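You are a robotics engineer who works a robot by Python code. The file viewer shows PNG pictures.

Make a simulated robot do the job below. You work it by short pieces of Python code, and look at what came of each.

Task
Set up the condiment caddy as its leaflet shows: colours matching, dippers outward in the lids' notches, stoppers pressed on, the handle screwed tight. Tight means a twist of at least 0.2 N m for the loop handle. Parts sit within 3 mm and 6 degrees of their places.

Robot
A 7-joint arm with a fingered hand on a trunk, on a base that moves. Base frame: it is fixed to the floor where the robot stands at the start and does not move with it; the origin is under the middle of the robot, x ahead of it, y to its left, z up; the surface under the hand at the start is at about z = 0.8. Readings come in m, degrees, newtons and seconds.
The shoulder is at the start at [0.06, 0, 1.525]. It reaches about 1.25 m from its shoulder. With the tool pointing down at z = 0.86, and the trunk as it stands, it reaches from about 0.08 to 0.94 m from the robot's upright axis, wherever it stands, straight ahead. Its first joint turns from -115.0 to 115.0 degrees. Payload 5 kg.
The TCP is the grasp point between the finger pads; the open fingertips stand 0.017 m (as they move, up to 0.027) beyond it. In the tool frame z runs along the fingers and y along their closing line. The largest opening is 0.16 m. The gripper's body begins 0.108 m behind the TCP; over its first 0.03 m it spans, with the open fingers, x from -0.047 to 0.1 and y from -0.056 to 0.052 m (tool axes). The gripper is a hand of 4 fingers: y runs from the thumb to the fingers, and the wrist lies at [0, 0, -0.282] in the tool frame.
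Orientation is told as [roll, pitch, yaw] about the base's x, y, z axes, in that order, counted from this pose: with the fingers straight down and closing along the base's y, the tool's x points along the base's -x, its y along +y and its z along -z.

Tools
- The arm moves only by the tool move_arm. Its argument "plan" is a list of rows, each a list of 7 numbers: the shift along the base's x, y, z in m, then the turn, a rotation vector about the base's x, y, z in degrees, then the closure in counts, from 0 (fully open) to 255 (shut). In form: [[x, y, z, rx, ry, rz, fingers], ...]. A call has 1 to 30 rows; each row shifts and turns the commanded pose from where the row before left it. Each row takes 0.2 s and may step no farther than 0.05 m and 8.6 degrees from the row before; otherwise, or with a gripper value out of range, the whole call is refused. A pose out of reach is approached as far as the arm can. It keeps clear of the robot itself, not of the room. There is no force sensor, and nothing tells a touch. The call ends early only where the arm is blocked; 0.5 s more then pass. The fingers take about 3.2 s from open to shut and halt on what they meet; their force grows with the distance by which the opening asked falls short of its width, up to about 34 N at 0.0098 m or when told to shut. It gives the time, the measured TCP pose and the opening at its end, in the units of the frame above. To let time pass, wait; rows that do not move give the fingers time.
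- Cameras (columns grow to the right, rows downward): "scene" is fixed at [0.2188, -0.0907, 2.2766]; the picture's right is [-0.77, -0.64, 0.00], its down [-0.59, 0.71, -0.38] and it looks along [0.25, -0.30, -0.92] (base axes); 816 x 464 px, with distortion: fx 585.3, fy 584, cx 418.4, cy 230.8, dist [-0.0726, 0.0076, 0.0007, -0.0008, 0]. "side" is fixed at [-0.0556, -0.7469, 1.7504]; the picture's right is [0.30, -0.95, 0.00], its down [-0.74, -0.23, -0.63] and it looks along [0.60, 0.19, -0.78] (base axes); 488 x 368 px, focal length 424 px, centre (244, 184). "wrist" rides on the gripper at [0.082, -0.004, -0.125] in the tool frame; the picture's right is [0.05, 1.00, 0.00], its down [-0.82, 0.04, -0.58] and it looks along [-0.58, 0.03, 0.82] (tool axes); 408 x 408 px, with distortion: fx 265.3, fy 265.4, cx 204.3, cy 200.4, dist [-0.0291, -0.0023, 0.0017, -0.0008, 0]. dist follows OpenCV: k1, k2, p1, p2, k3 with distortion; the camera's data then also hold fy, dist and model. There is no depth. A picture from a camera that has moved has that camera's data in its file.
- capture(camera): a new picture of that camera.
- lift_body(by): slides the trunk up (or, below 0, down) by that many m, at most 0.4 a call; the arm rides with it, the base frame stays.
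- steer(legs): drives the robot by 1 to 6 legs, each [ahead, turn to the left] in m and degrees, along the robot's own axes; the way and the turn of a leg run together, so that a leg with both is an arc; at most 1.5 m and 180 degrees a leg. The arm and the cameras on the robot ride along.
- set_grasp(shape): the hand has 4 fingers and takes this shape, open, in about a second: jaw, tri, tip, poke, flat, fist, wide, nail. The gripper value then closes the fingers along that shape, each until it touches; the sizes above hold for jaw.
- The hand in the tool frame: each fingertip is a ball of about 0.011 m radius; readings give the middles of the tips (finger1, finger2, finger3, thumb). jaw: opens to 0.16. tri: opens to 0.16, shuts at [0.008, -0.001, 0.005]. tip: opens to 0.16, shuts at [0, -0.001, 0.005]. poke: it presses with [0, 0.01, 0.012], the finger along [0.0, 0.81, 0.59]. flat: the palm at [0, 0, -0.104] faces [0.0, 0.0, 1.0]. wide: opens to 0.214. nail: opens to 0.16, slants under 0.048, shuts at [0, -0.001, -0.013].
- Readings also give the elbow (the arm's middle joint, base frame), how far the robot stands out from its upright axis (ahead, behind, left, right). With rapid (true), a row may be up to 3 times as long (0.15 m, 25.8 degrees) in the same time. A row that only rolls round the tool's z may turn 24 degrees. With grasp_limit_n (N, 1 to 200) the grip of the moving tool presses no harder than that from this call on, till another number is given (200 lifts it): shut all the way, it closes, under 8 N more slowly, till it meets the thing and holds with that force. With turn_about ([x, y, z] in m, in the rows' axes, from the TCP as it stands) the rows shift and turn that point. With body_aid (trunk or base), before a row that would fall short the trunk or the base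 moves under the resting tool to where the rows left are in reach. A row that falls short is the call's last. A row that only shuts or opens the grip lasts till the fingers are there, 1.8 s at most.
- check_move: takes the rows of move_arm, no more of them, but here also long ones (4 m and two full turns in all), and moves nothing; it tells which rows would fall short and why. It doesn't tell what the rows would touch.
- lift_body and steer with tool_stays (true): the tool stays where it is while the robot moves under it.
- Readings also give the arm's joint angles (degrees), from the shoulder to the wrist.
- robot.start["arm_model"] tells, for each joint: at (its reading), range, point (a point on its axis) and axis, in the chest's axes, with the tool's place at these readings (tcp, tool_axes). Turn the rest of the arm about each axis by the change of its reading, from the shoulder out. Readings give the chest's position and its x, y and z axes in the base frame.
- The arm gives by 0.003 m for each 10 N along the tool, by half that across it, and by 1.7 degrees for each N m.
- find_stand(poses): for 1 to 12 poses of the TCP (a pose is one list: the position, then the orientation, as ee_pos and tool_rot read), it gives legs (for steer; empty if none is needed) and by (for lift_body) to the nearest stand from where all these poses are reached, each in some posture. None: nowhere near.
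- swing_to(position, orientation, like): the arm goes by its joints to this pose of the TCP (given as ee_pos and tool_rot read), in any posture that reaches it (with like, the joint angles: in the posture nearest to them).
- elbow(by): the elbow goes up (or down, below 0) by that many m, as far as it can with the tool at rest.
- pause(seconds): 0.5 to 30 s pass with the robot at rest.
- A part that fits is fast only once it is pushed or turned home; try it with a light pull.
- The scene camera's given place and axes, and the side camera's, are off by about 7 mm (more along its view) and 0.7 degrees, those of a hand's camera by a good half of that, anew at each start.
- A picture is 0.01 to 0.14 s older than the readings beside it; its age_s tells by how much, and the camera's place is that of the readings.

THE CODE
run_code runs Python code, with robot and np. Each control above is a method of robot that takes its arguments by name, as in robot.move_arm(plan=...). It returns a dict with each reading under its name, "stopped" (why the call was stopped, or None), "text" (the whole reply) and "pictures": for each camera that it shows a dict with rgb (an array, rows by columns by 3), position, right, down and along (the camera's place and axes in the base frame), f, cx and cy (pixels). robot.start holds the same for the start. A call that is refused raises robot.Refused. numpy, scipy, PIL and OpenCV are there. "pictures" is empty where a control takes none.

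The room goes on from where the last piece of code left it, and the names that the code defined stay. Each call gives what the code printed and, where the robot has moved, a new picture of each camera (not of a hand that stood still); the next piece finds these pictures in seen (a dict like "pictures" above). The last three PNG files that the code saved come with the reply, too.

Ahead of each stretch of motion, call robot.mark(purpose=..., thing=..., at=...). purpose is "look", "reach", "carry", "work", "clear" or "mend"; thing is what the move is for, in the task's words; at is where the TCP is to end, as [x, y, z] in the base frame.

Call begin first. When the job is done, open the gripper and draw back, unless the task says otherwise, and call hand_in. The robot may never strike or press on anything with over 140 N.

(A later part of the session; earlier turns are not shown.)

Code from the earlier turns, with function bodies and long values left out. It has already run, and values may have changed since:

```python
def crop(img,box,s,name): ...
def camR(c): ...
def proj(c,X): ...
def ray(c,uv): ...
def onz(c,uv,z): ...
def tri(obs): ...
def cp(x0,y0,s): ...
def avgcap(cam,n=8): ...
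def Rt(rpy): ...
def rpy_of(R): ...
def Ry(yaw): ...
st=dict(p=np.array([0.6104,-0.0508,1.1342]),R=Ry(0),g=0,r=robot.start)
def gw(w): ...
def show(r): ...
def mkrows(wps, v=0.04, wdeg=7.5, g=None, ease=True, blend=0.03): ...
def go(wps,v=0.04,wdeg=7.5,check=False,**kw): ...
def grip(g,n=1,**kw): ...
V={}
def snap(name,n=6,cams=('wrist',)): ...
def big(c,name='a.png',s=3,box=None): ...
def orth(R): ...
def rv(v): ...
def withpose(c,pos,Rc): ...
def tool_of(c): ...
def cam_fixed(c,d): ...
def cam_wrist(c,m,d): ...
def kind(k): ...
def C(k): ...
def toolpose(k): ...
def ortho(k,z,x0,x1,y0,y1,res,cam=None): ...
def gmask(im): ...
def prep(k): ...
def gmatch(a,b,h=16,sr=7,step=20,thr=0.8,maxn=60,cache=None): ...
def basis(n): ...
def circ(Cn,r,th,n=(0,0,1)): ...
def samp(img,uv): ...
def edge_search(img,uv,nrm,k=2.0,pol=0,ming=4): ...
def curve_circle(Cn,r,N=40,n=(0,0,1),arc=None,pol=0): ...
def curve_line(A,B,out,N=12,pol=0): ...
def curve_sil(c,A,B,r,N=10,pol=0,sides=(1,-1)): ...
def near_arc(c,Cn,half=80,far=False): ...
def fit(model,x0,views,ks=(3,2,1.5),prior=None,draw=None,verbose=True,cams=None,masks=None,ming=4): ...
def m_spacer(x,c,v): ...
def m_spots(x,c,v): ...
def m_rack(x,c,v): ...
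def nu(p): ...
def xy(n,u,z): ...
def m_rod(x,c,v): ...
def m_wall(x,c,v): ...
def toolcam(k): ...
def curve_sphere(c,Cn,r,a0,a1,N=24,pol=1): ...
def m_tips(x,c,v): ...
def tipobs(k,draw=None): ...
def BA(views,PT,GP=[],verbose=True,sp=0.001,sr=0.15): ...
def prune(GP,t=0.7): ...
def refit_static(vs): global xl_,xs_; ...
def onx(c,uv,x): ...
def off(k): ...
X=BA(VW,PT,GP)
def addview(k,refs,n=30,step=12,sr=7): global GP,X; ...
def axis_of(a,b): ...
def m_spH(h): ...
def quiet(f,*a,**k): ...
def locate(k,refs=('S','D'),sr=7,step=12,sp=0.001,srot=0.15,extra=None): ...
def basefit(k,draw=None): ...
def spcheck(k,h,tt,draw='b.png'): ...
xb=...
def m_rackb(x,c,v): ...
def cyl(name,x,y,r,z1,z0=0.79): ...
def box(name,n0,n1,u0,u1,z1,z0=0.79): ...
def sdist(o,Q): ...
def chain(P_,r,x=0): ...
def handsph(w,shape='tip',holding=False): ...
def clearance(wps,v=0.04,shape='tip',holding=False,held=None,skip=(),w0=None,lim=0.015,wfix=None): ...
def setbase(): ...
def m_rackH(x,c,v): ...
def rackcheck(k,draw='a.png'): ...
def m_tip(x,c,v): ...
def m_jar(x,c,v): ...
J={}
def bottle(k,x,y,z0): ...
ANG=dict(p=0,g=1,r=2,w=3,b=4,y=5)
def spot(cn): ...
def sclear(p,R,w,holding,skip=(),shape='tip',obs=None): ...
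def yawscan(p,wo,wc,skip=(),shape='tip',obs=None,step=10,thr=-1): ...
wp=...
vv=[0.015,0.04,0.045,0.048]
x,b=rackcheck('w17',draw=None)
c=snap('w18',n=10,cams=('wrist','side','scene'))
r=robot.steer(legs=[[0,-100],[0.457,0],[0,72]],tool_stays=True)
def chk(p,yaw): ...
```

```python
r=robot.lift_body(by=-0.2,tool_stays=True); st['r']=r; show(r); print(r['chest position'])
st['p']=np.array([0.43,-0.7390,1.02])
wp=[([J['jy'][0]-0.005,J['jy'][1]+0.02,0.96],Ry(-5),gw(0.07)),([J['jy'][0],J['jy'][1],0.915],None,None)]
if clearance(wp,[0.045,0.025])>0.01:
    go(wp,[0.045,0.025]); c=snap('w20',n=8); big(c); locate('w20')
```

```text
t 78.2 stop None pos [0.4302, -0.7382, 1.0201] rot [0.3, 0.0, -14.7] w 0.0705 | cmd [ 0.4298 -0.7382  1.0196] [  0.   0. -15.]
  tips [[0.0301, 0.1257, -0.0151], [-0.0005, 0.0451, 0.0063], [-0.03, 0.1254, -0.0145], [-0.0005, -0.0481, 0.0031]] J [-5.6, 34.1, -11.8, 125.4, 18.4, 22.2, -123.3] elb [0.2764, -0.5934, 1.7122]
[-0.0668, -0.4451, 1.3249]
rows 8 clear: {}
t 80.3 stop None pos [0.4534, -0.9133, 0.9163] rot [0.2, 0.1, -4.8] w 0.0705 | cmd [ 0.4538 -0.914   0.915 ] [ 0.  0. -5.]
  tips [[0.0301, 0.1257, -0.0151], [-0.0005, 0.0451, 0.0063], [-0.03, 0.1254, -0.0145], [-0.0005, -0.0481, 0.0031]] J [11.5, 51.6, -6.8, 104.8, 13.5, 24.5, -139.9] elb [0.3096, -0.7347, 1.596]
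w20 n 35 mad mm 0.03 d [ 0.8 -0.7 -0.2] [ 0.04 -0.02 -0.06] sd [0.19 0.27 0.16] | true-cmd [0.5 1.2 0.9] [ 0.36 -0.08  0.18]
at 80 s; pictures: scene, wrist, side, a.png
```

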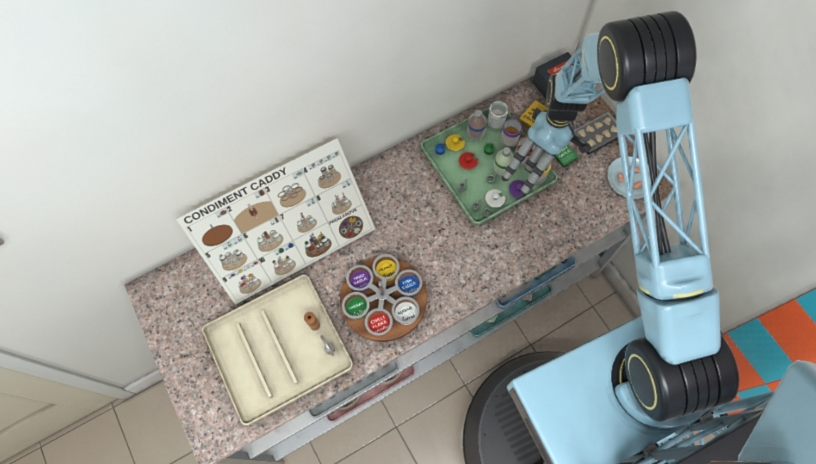

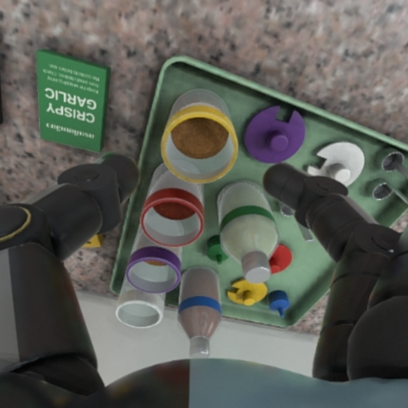

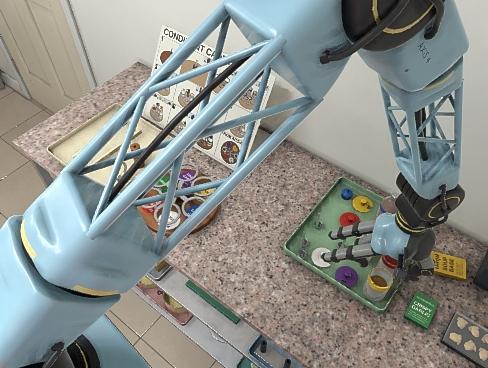

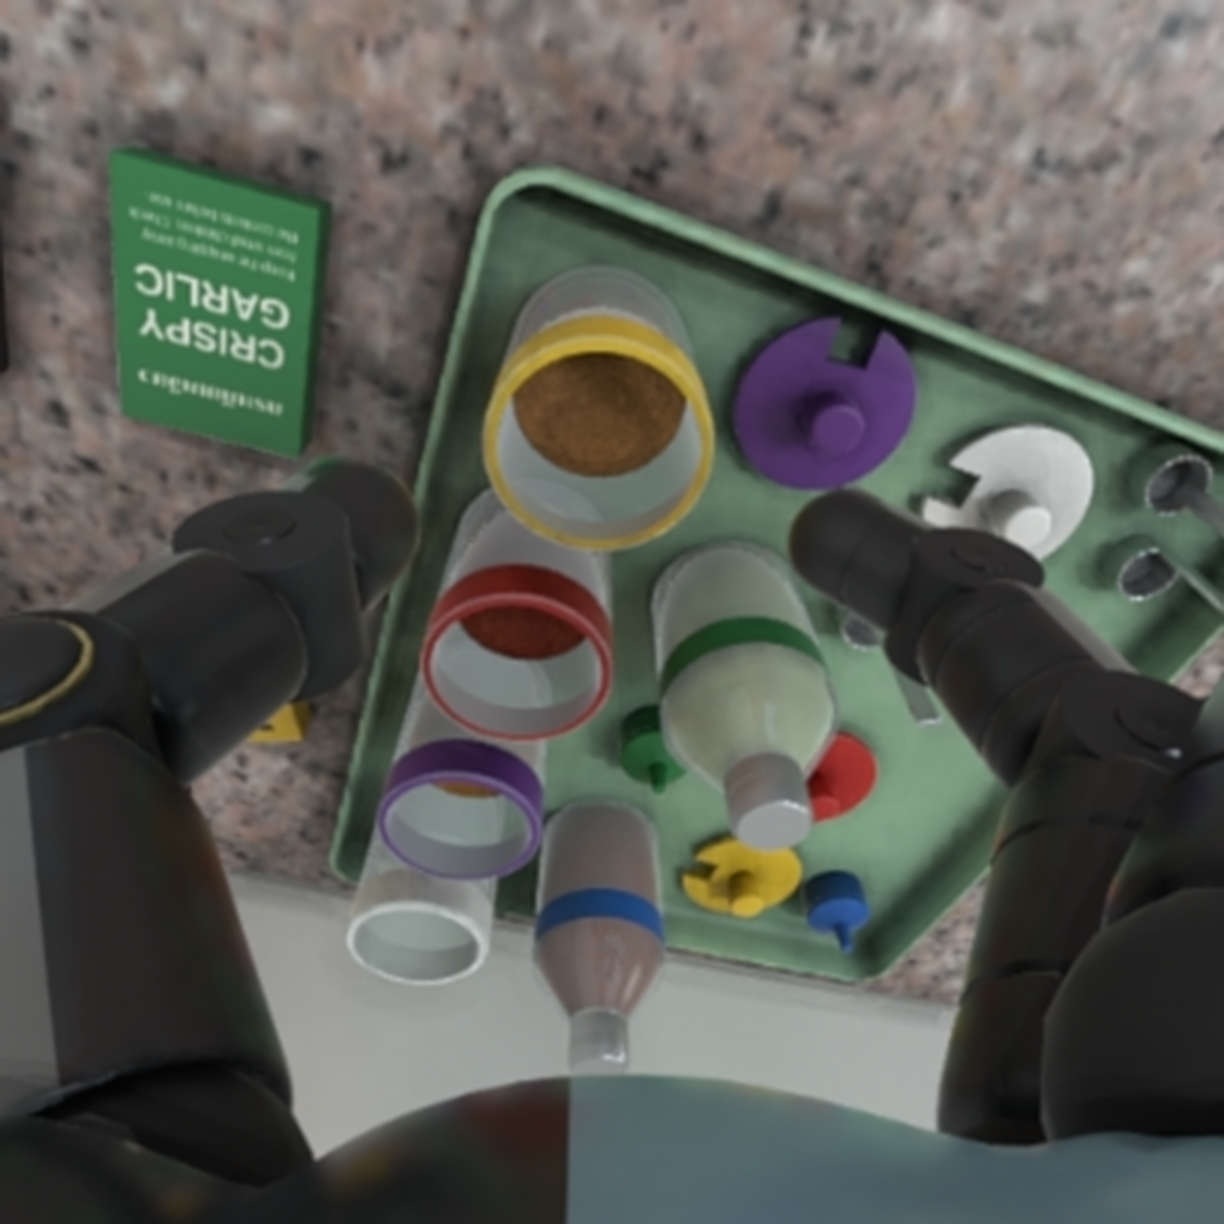

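```python
st['R']=rv(np.radians([0.3,0,0.25]))@st['R']; V['w20']['cR']=st['R'].copy()
def m_jar(x,c,v):
    top=np.array(x[:3]); return [curve_circle(top,x[3],24,arc=near_arc(c,top,85,True)),curve_circle(top,x[4],20,arc=near_arc(c,top,80)),curve_circle(top-[0,0,x[5]],x[3],20,arc=near_arc(c,top,70))]
for k in ['jy','jr','jp','jw']:
    J[k]=fit(m_jar,[*J[k][:3],0.0266,0.0232,0.010],['w20','S','D']+(['w18'] if k=='jy' else []),ks=(3,2,1.5),draw='a.png' if k=='jy' else None,prior=lambda x:[(x[5]-0.01)/0.0005]); print(k)
def m_body(x,c,v):
    bot=np.r_[J['jy'][:2],x[0]]; return [curve_circle(bot,x[1],20,arc=near_arc(c,bot,80))]+curve_sil(c,bot+[0,0,0.005],bot+[0,0,0.04],x[1])
fit(m_body,[0.805,0.026],['w20','w18'],draw='b.png',ming=2)
def m_fill(x,c,v):
    q=np.r_[J['jy'][:2],x[0]]; return [curve_circle(q,x[1],20,arc=near_arc(c,q,50,True))]
fit(m_fill,[0.835,0.023],['w20','w18','D'],ks=(6,4,2))
def m_neck(x,c,v):
    top=np.array(x[:3]); return [curve_circle(top,x[3],16,arc=near_arc(c,top,85,True))]+curve_sil(c,top-[0,0,0.002],top-[0,0,0.013],x[3],6)+[curve_circle(top-[0,0,x[4]],x[3],10,arc=near_arc(c,top,70)),curve_circle(top-[0,0,x[5]],x[6],20,arc=near_arc(c,top,70)),curve_circle(top-[0,0,x[5]+x[7]],x[6],20,arc=near_arc(c,top,70))]
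B={}
for k in ['bg','bb']:
    B[k]=fit(m_neck,[*X[k],0.01,0.015,0.048,0.0262,0.01],['w20','w18','S','D'],ks=(4,3,2,1.5),draw='c.png' if k=='bg' else None,ming=2)
```

```text
x [ 0.4542 -0.9144  0.8722  0.027   0.023   0.0128] sd(mm) [0.08 0.06 0.18 0.07 0.07 0.31] n 239 mad px 0.18
jy
x [ 0.5191 -0.9394  0.8714  0.027   0.023   0.0113] sd(mm) [0.28 0.11 0.39 0.12 0.12 0.37] n 186 mad px 0.31
jr
x [ 0.5842 -0.9643  0.8721  0.0275  0.0229  0.0113] sd(mm) [0.31 0.13 0.31 0.15 0.15 0.36] n 183 mad px 0.34
jp
x [ 0.6512 -0.9905  0.8692  0.0278  0.0218  0.0106] sd(mm) [0.31 0.15 0.29 0.16 0.18 0.33] n 171 mad px 0.31
jw
x [0.8064 0.0265] sd(mm) [0.28 0.05] n 78 mad px 0.1
x [0.8399 0.0227] sd(mm) [0.45 0.23] n 59 mad px 0.09
x [ 0.5456 -0.8722  0.9055  0.0108  0.015   0.0434  0.0263  0.0124] sd(mm) [0.12 0.05 0.17 0.08 0.26 0.3  0.14 0.16] n 271 mad px 0.12
x [ 0.6768 -0.9228  0.9049  0.0108  0.014   0.0419  0.0272  0.0125] sd(mm) [0.17 0.08 0.21 0.08 0.27 0.27 0.2  0.14] n 294 mad px 0.14
at 80 s; pictures: a.png, b.png, c.png
```

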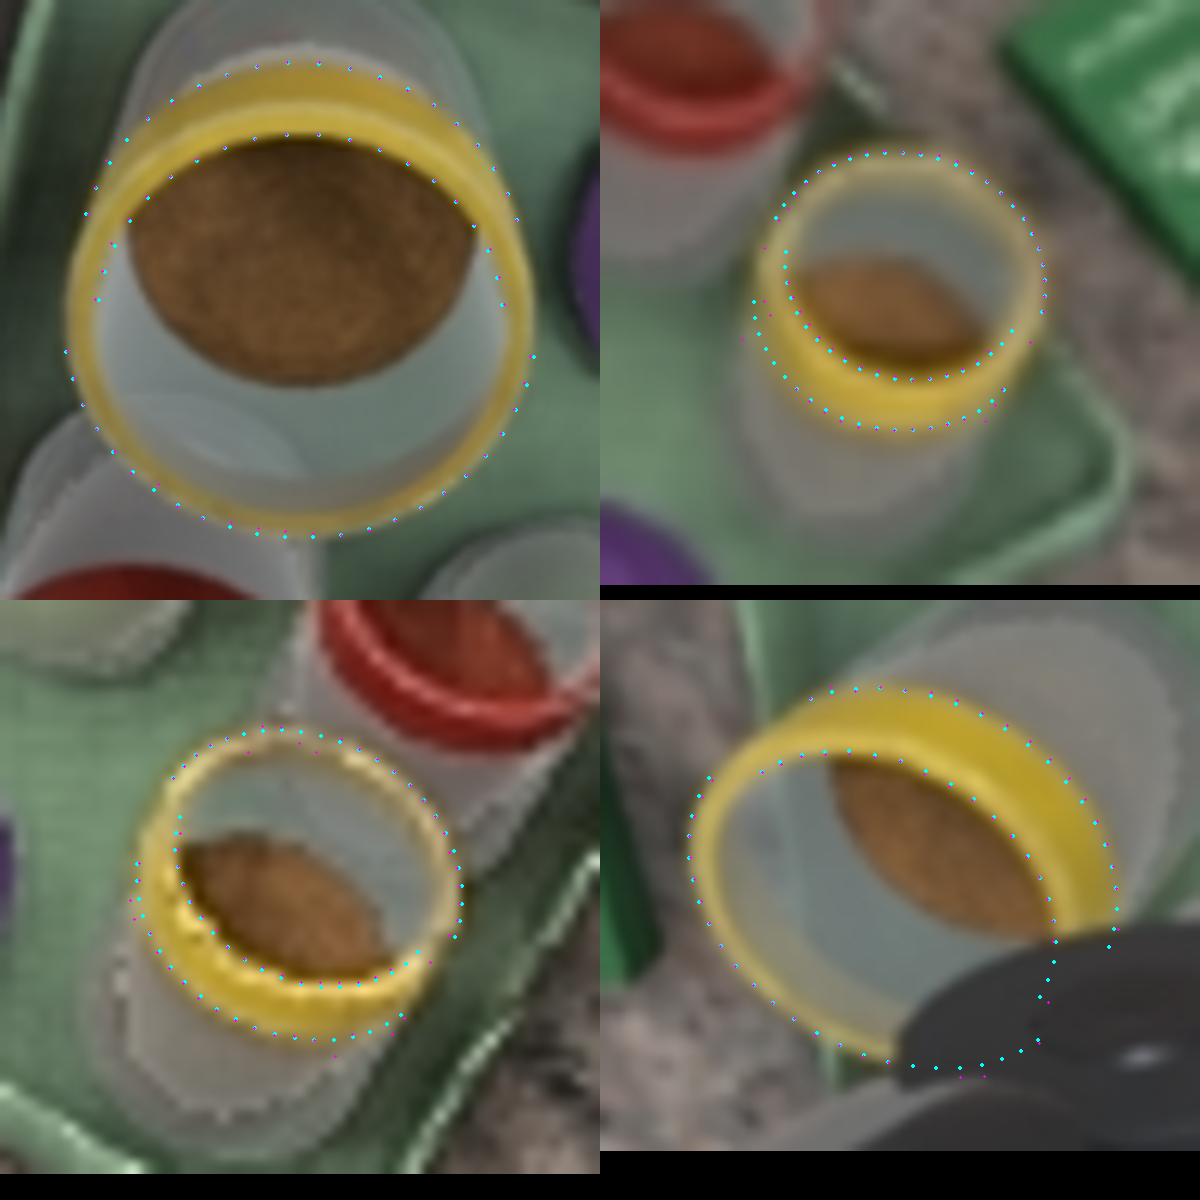

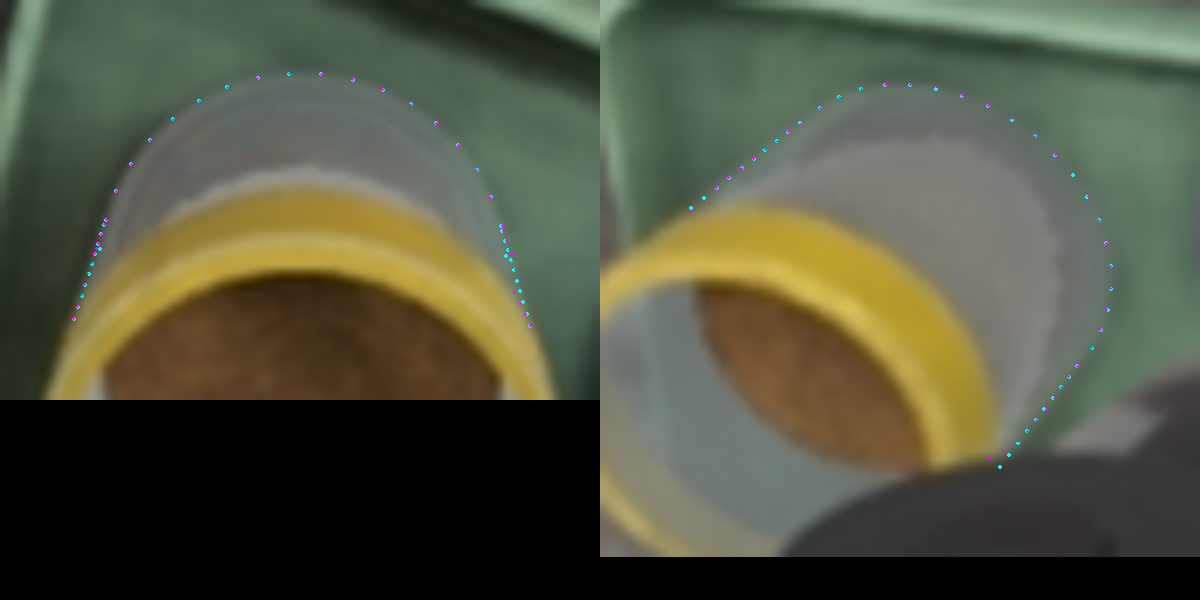

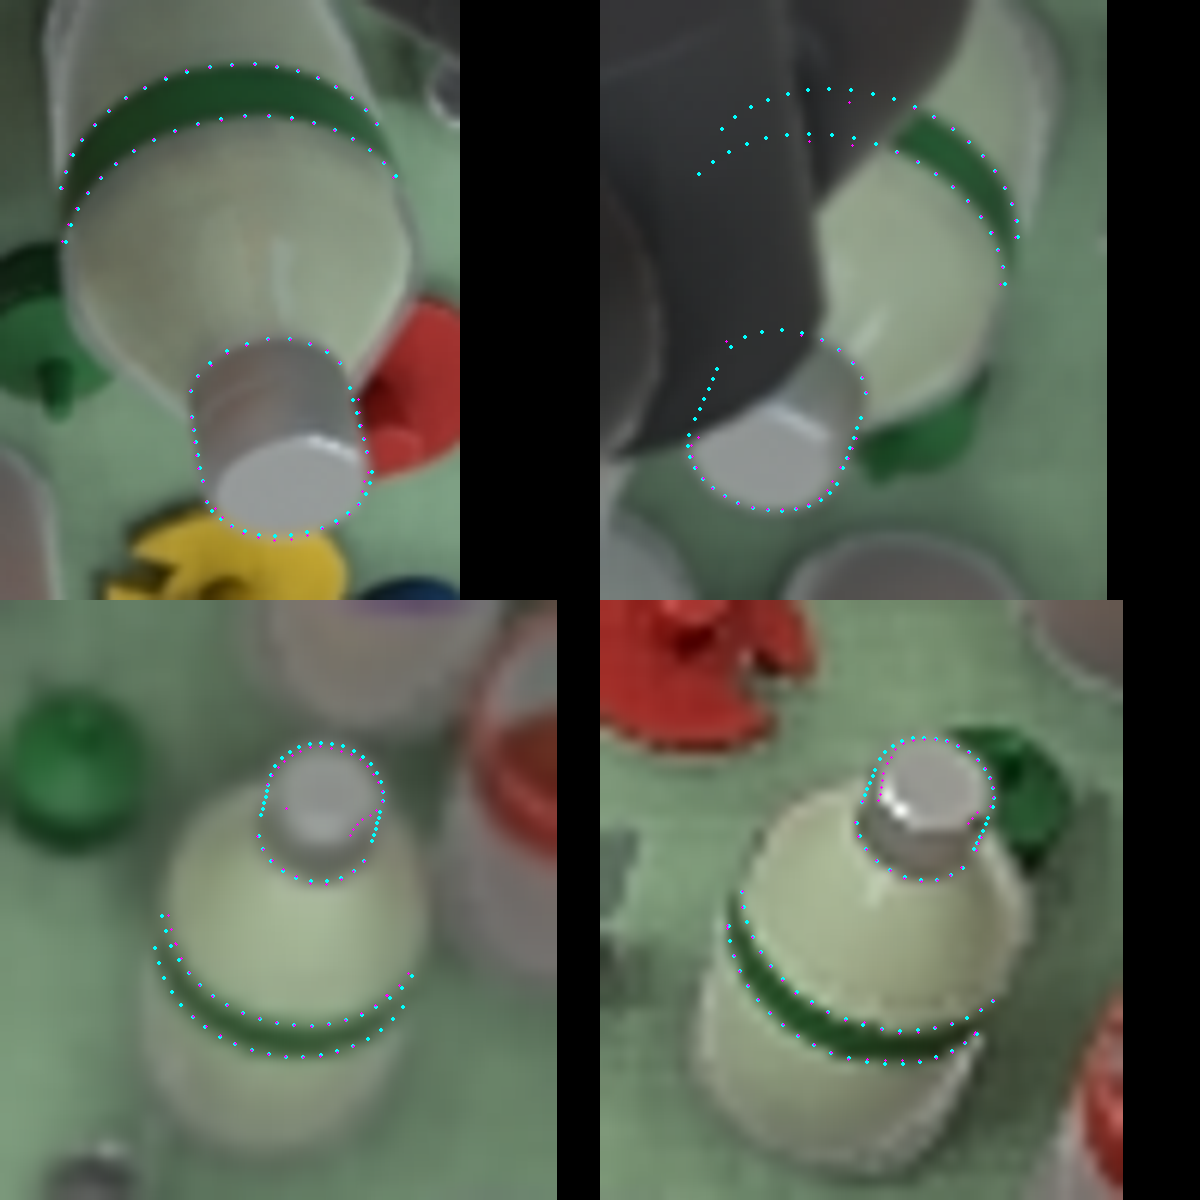

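```python
ZF=0.8025; JH=0.8725-ZF
for k in J: cyl(k,J[k][0],J[k][1],0.027,0.874)
for k in B: bottle(k,B[k][0],B[k][1],0.803)
def m_jarH(x,c,v):
    top=np.array(x[:3]); n=axis_of(x[3],x[4]); bot=top-n*0.066
    return [curve_circle(top,0.027,24,n=n,arc=near_arc(c,top,60,True)),curve_circle(top,0.023,20,n=n,arc=near_arc(c,top,80)),curve_circle(top-n*0.0128,0.027,16,n=n,arc=near_arc(c,top,55)),curve_circle(bot,0.0265,20,n=n,arc=near_arc(c,bot,70))]
def jarfit(k,top,draw='a.png',sz=0.0005,stilt=0.03,ks=(4,3,2,1.5)):
    x=fit(m_jarH,[*top,0,0],[k],ks=ks,draw=draw,ming=2,prior=lambda x:[(x[2]-top[2])/sz*5,x[3]/stilt,x[4]/stilt]); p,R=toolpose(k)
    bot=x[:3]-axis_of(x[3],x[4])*JH; print('  top in tool',R.T@(x[:3]-p),'bottom',bot); return x,R.T@(x[:3]-p),bot
def pickjar(k,hv,yaw,name):
    o=off(hv); tgt=np.r_[J[k][:2],0.866]-o
    wp=[(tgt,Ry(yaw),gw(0.066))]
    if clearance(wp,0.015,skip=[k])<0.004: return
    go(wp,0.015); grip(255,grasp_limit_n=20)
    snap(name); locate(name); return jarfit(name,np.r_[J[k][:2],0.8723],sz=0.0002)
xj,jt,_=pickjar('jy','w20',-5,'w21')
```

```text
rows 5 clear: {}
t 81.9 stop None pos [0.4536, -0.9147, 0.8659] rot [0.2, 0.0, -4.8] w 0.0657 | cmd [ 0.4537 -0.9156  0.8651] [ 0.  0. -5.]
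  tips [[0.0301, 0.1257, -0.0151], [-0.0001, 0.0422, 0.0076], [-0.0305, 0.124, -0.0152], [0.0, -0.0464, 0.0043]] J [11.8, 56.9, -6.5, 102.7, 15.7, 21.3, -141.9] elb [0.3294, -0.7482, 1.5645]
t 83.6 stop None pos [0.4521, -0.9145, 0.8645] rot [0.2, 0.0, -4.8] w 0.0465 | cmd [ 0.4537 -0.9156  0.8651] [ 0.  0. -5.]
  tips [[0.03, 0.1092, -0.0026], [0.0, 0.0324, 0.0059], [-0.0302, 0.1088, -0.0016], [0.0007, -0.0362, 0.004]] J [11.8, 56.9, -6.5, 102.7, 15.7, 21.3, -141.9] elb [0.3264, -0.7488, 1.5591]
w21 n 13 mad mm 0.04 d [ 0.6 -0.2 -0.1] [-0.01 -0.02 -0.07] sd [0.28 0.36 0.71] | true-cmd [0.8 1.3 0.1] [ 0.18 -0.18  0.2 ]
x [ 0.4543 -0.9144  0.8723  0.0007 -0.0012] sd(mm) [0.04 0.08 0.04 1.24 1.79] n 79 mad px 0.26
  top in tool [ 0.0002 -0.0001 -0.0072] bottom [ 0.4543 -0.9143  0.8023]
at 84 s; pictures: scene, wrist, side, a.png
```

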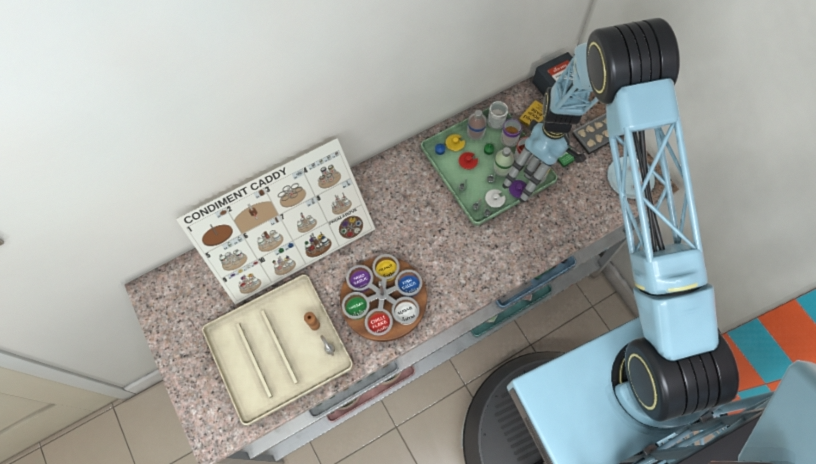

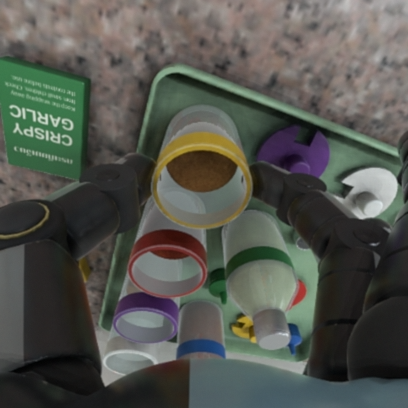

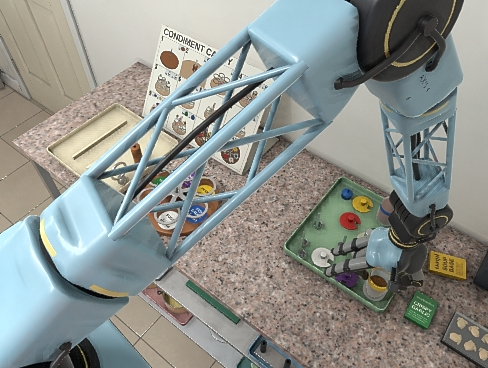

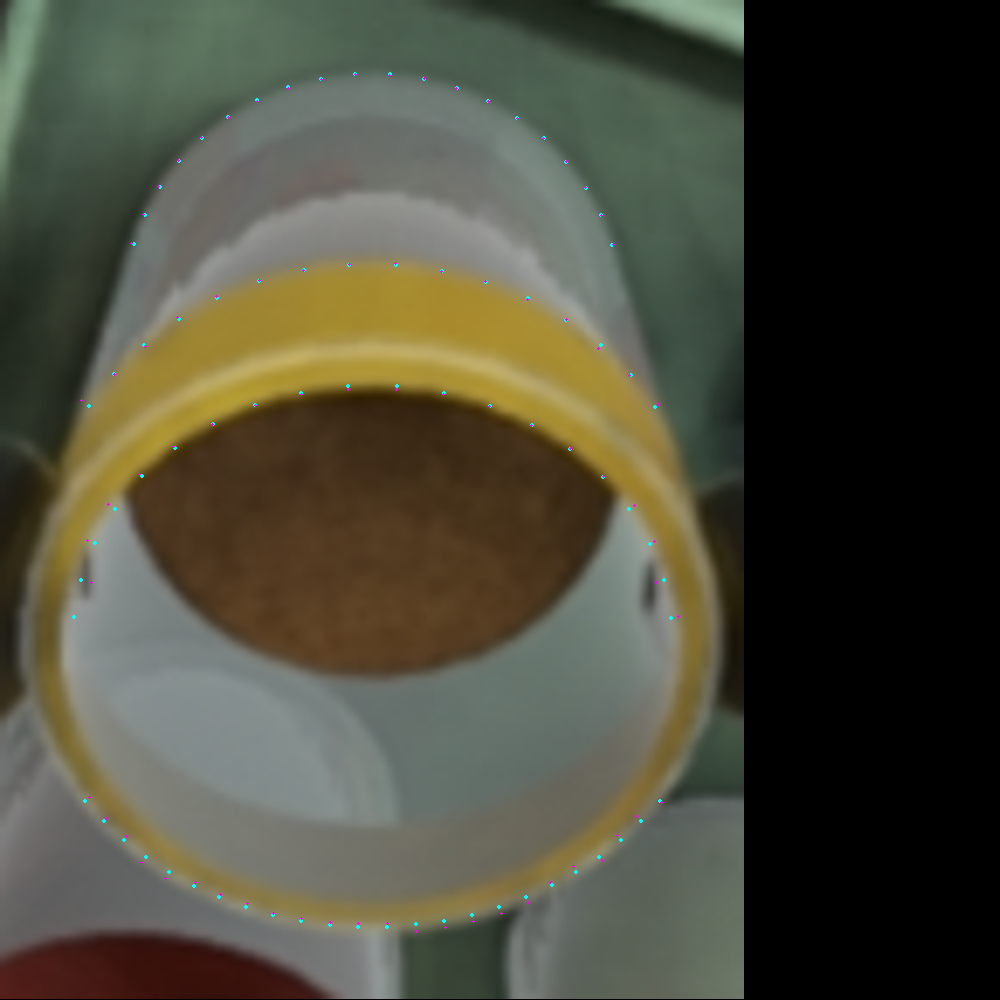

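```python
def jarsph(jt):
    L=[]
    for z in (0.008,0.035,0.064):
        for a in np.arange(0,6.28,0.52): L.append([jt[0]+0.021*np.cos(a),jt[1]+0.021*np.sin(a),jt[2]+z,0.006])
    return np.array(L)
def carry(name,cn,yaw,jt,h,held,zh=0.99,skip=(),gap=0.008,mid=None):
    s=spot(cn); top=np.r_[s,0.8494+gap+h]; tg=top-Ry(yaw)@jt
    p0=st['p']; d=np.r_[tg[:2]-p0[:2],0]; d/=np.linalg.norm(d)
    y0=st.get('yaw',rpy_of(st['R'])[2])
    wp=[(np.r_[p0[:2],zh-0.02],None,None),(np.r_[p0[:2],zh]+d*0.03,None,None)]
    if mid is not None: wp+=mid
    wp+=[(np.r_[tg[:2],max(zh,tg[2]+0.03)]-d*0.025,Ry(yaw),None),(np.r_[tg[:2],tg[2]+0.02],None,None),(tg,None,None)]
    vv=[0.035,0.04]+[0.048]*(len(wp)-4)+[0.04,0.02]
    robot.mark(purpose='carry',thing=name,at=[float(tg[0]),float(tg[1]),float(tg[2]-gap-0.032)])
    if clearance(wp,vv,holding='both',held=held,skip=list(skip)+['gfloor','table'])<0.002: return False
    go(wp,vv); return True
xb[:2]=b[:2]; xb[4]=b[4]; xrk=x.copy()
def m_rack0(x,c,v): return m_rackH([x[0],x[1],0.8494,x[2],0,0],c,v)[:-1]
def caddyfit(k,draw=None):
    global xrk0
    xrk0=fit(m_rack0,xrk0,[k],ks=(3,2,1.5),ming=2,draw=draw); return xrk0
def ring(cn): a=xrk0[2]+ANG[cn]*np.pi/3; return xrk0[:2]+0.0729*np.array([np.cos(a),np.sin(a)])
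xrk0=np.array([0.565,-0.366,0.0466])
if carry('yellow jar','y',-40,jt,JH,jarsph(jt),skip=['jy']):
    snap('w22'); locate('w22'); p,R=toolpose('w22'); xj,jt2,bot=jarfit('w22',p+R@jt); caddyfit('w22','b.png'); print('bottom-ring',(bot[:2]-ring('y'))*1000,'ring-spot',(ring('y')-spot('y'))*1000)
```

```text
rows 18 clear: {'gF': (10.0, 0, [0.018, 0.01, 0.057]), 'gR': (6.2, 0, [0.01, -0.019, 0.057]), 'rack': (8.0, 17, [0.021, -0.0, 0.057])}
t 87.7 stop None pos [0.6026, -0.4275, 0.92] rot [-0.1, 0.0, -39.6] w 0.0465 | cmd [ 0.6043 -0.4281  0.9202] [  0.   0. -40.]
  tips [[0.03, 0.0946, 0.0043], [0.0, 0.0324, 0.0059], [-0.0301, 0.0951, 0.0049], [0.0007, -0.0362, 0.004]] J [-44.2, 51.2, -16.9, 108.7, 32.4, 24.8, -73.3] elb [0.3856, -0.3574, 1.6039]
w22 n 160 mad mm 0.05 d [0.5 0.3 0.5] [-0.11 -0.08 -0.07] sd [0.13 0.11 0.12] | true-cmd [-0.7  1.6 -0.7] [-0.1  -0.01  0.18]
x [ 0.6035 -0.4266  0.9269  0.0046  0.0007] sd(mm) [0.06 0.07 0.09 1.62 1.73] n 79 mad px 0.31
  top in tool [-0.     -0.0002 -0.0073] bottom [ 0.6032 -0.4267  0.8569]
x [ 0.5653 -0.3658  0.0458] sd(mm) [0.04 0.04 0.52] n 102 mad px 0.14
bottom-ring [-1.3988  0.4718] ring-spot [0.447  0.8473]
at 88 s; pictures: scene, wrist, side, a.png, b.png
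```

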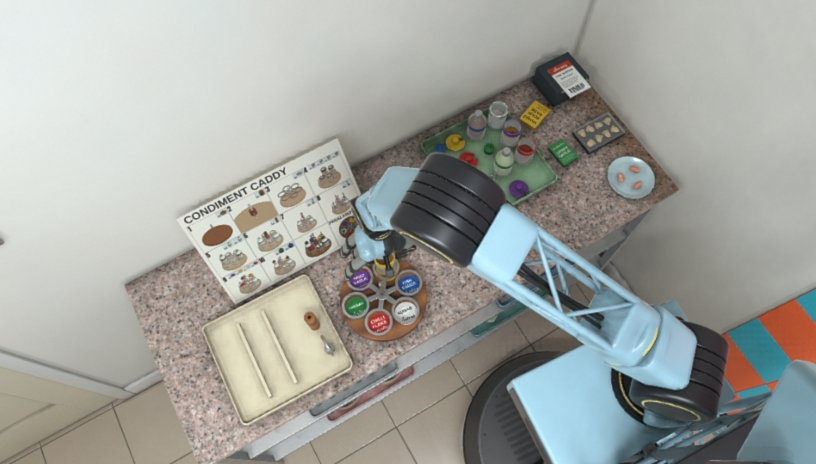

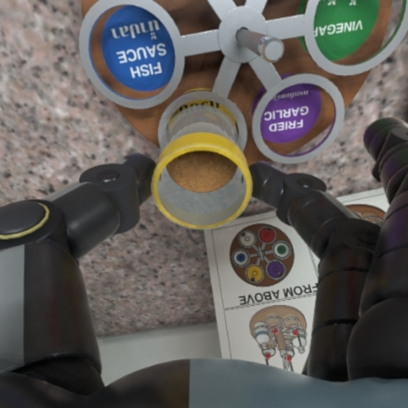

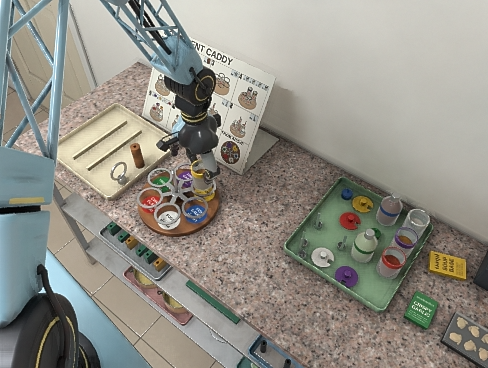

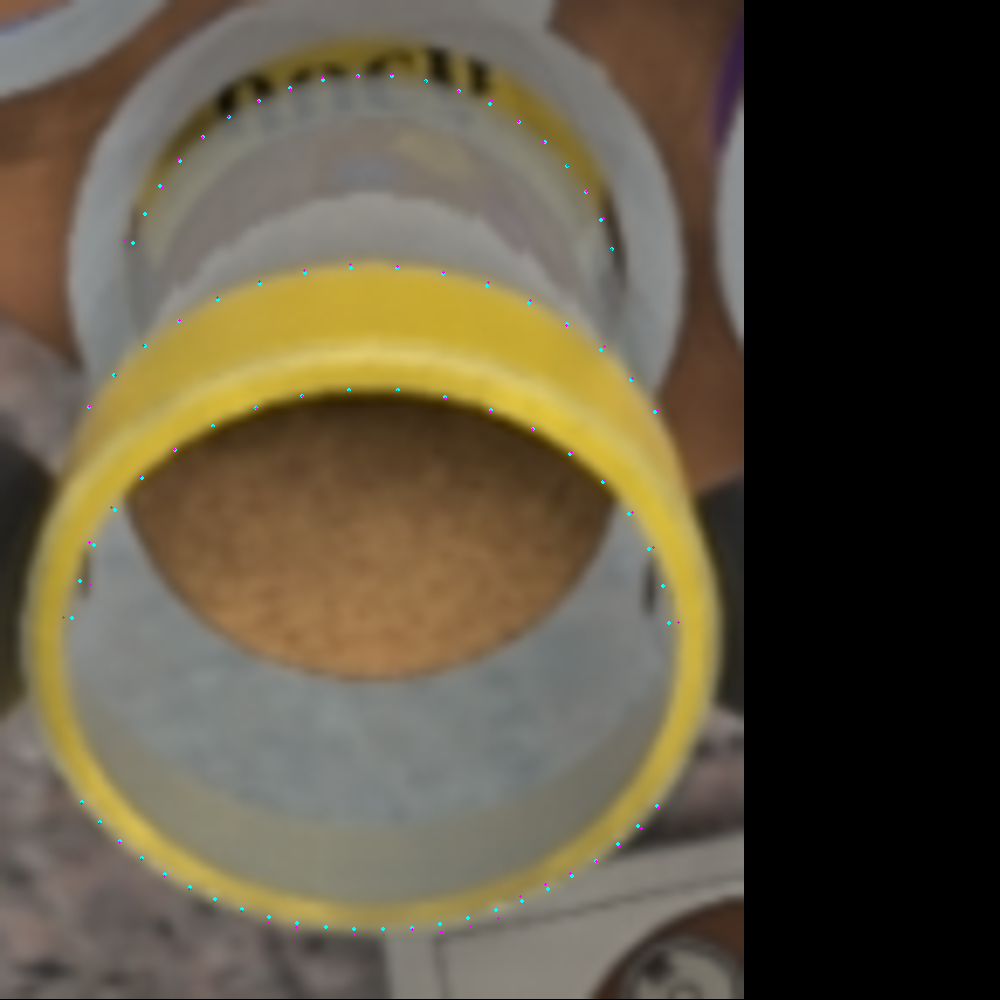

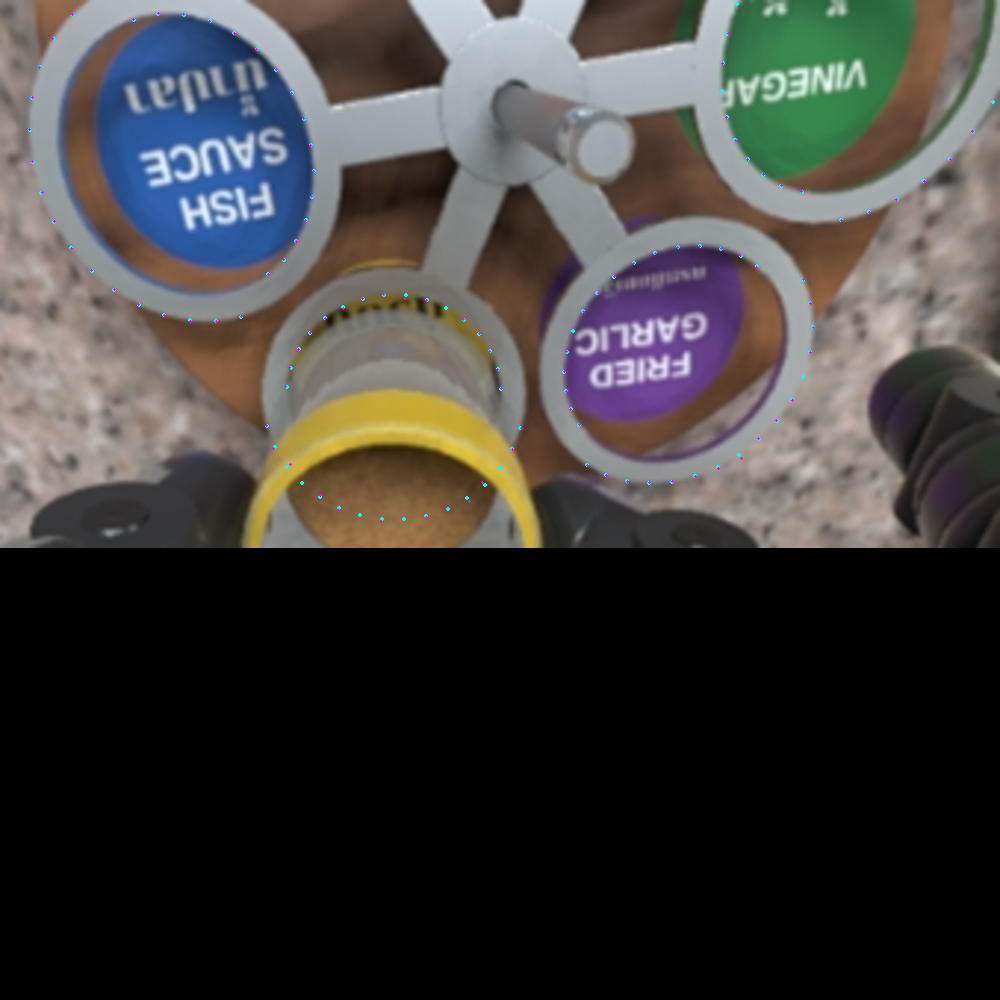

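```python
def setdown(cn,bot,name,wopen=0.064):
    t=ring(cn)*0.7+spot(cn)*0.3; d=t-bot[:2]; p0=st['p'].copy(); dz=0.8174-bot[2]
    go([(p0+np.r_[d,-0.004],None,None),(p0+np.r_[d,dz+0.005],None,None),(p0+np.r_[d,dz+0.0002],None,None)],v=[0.004,0.011,0.005])
    robot.mark(purpose='clear',thing=name,at=[float(p0[0]),float(p0[1]),0.975])
    grip(gw(wopen))
setdown('y',bot,'yellow jar')
snap('w23'); locate('w23'); caddyfit('w23'); xj,_,bot=jarfit('w23',np.r_[ring('y'),0.8174+0.0698],sz=0.0003); print('top-spot',(xj[:2]-spot('y'))*1000)
```

```text
t 89.3 stop None pos [0.6045, -0.4279, 0.8808] rot [0.0, 0.0, -39.6] w 0.0465 | cmd [ 0.6056 -0.4288  0.8809] [  0.   0. -40.]
  tips [[0.03, 0.0946, 0.0043], [0.0, 0.0324, 0.0059], [-0.0301, 0.0951, 0.0049], [0.0007, -0.0362, 0.004]] J [-42.3, 55.0, -14.5, 107.1, 32.9, 22.0, -73.9] elb [0.4071, -0.3654, 1.574]
t 91.0 stop None pos [0.6042, -0.4283, 0.8808] rot [0.0, 0.0, -39.6] w 0.0637 | cmd [ 0.6056 -0.4288  0.8809] [  0.   0. -40.]
  tips [[0.0299, 0.1217, -0.0118], [0.0002, 0.0429, 0.0061], [-0.0301, 0.1239, -0.0142], [-0.0002, -0.0436, 0.0039]] J [-42.2, 55.0, -14.4, 107.2, 32.9, 21.9, -73.9] elb [0.4059, -0.3671, 1.5753]
w23 n 160 mad mm 0.05 d [-1.8 -0.9 -0.9] [-0.01  0.05 -0.05] sd [0.12 0.12 0.17] | true-cmd [-0.6  1.6 -0.8] [-0.06 -0.07  0.19]
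x [ 0.5653 -0.3658  0.0456] sd(mm) [0.04 0.03 0.53] n 93 mad px 0.15
x [ 0.6045 -0.4272  0.8872  0.0147 -0.0015] sd(mm) [0.06 0.06 0.06 2.37 2.  ] n 79 mad px 0.31
  top in tool [ 0.0004 -0.0003 -0.007 ] bottom [ 0.6035 -0.4271  0.8172]
top-spot [0.3837 0.8281]
at 91 s; pictures: scene, wrist, side, a.png
```

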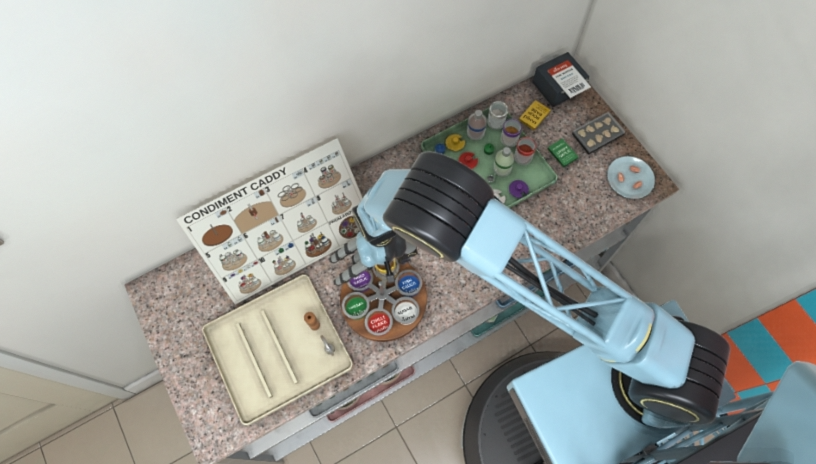

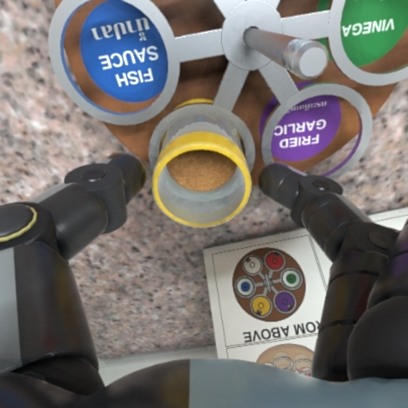

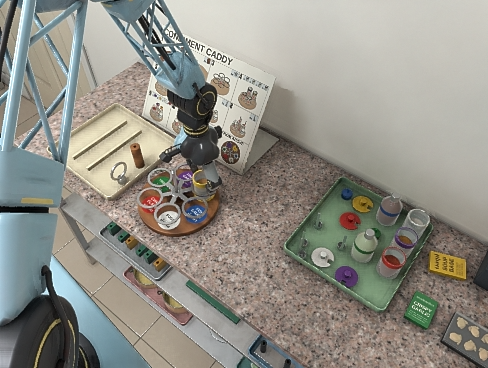

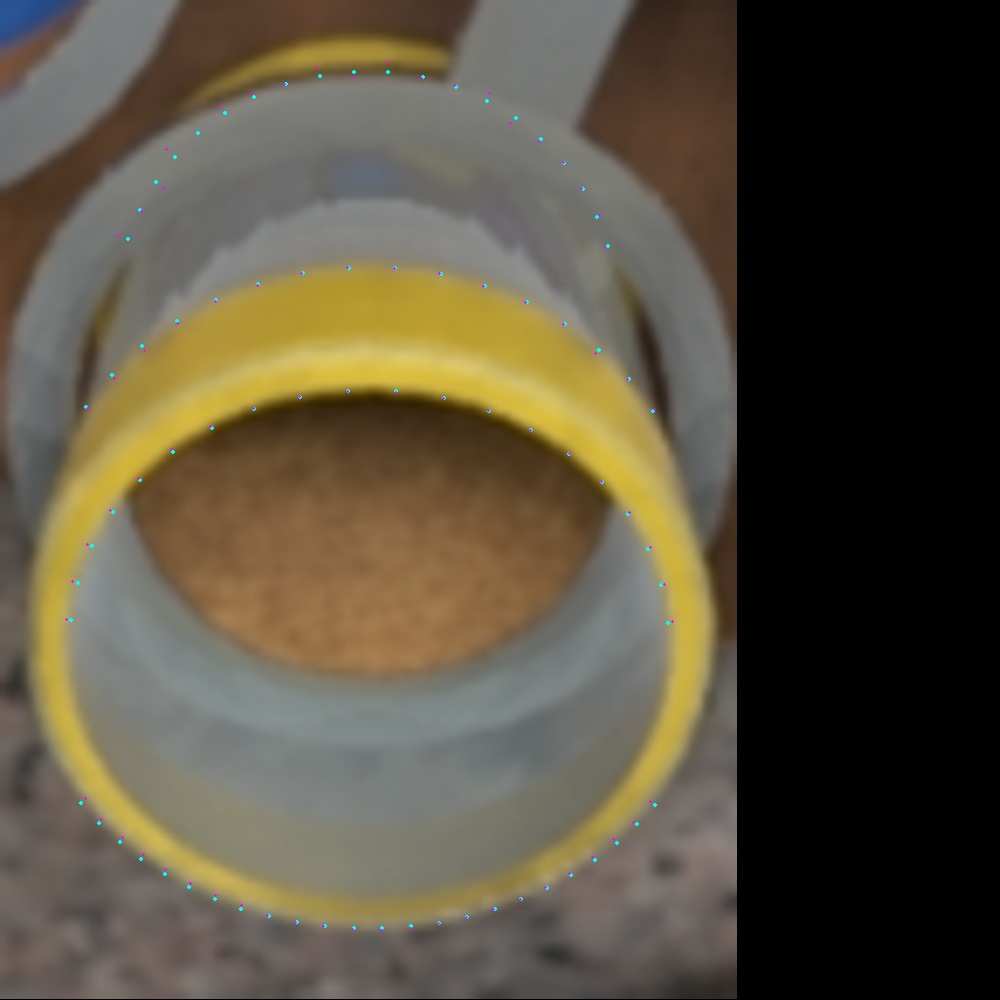

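```python
JP={'y':xj[:2].copy()}
cyl('jy',*JP['y'],0.027,0.888)
st['p']=st['p']+[0,0.0012,0]
def reach(name,tg,yaw,w,zup=0.93,zh=0.975,skip=(),vend=0.015,zpre=0.05,mid=None,thr=0.003,R=None):
    p0=st['p']; tg=np.array(tg,float); d=np.r_[tg[:2]-p0[:2],0]; d/=np.linalg.norm(d)
    R=Ry(yaw) if R is None else R
    wp=[(np.r_[p0[:2],zup],None,None),(np.r_[p0[:2],zh]+d*0.025,None,gw(w))]
    if mid is not None: wp+=mid
    wp+=[(np.r_[tg[:2],zh]-d*0.03,R,None),(tg+[0,0,zpre],None,None),(tg,None,None)]
    vv=[0.025,0.045]+[0.048]*(len(wp)-4)+[0.04,vend]
    robot.mark(purpose='reach',thing=name,at=[float(t) for t in tg])
    if clearance(wp,vv,skip=skip)<thr: return False
    go(wp,vv,wdeg=8.4); return True
if reach('purple jar',np.r_[J['jp'][:2],0.866],-180,0.066,skip=['jp','jy']):
    snap('w24'); big(V['w24'])
    grip(255,grasp_limit_n=15)
    snap('w25'); locate('w25'); xj,jt,_=jarfit('w25',np.r_[J['jp'][:2],0.8723],sz=0.0002,draw='b.png')
```

```text
rows 30 clear: {}
t 97.1 stop None pos [0.5832, -0.9642, 0.8672] rot [0.1, 0.0, -179.9] w 0.0654 | cmd [ 0.5842 -0.9643  0.866 ] [   0.    0. -180.]
  tips [[0.0301, 0.1255, -0.0146], [0.0002, 0.0429, 0.0061], [-0.0305, 0.1254, -0.0147], [0.0, -0.0456, 0.0042]] J [-13.5, 75.0, -44.5, 79.7, 60.9, 50.8, 13.9] elb [0.4561, -0.6108, 1.4236]
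t 98.6 stop None pos [0.583, -0.9635, 0.8664] rot [0.1, 0.1, -179.9] w 0.0481 | cmd [ 0.5842 -0.9643  0.866 ] [   0.    0. -180.]
  tips [[0.0301, 0.1147, -0.0055], [-0.0004, 0.0339, 0.0059], [-0.0304, 0.1147, -0.0057], [-0.0002, -0.0366, 0.0044]] J [-13.5, 75.0, -44.5, 79.7, 60.9, 50.8, 13.9] elb [0.4561, -0.6108, 1.4236]
w25 n 141 mad mm 0.04 d [ 0.5 -0.1 -1.5] [ 0.04 -0.07 -0.13] sd [0.16 0.25 0.2 ] | true-cmd [ 0.4  0.8 -0.8] [-0.04 -0.06 -0.03]
x [ 0.5851 -0.9636  0.8723  0.0006  0.0001] sd(mm) [0.04 0.07 0.04 1.16 1.7 ] n 76 mad px 0.21
  top in tool [ 0.0005  0.0002 -0.0071] bottom [ 0.5851 -0.9636  0.8023]
at 99 s; pictures: scene, wrist, side, a.png, b.png
```

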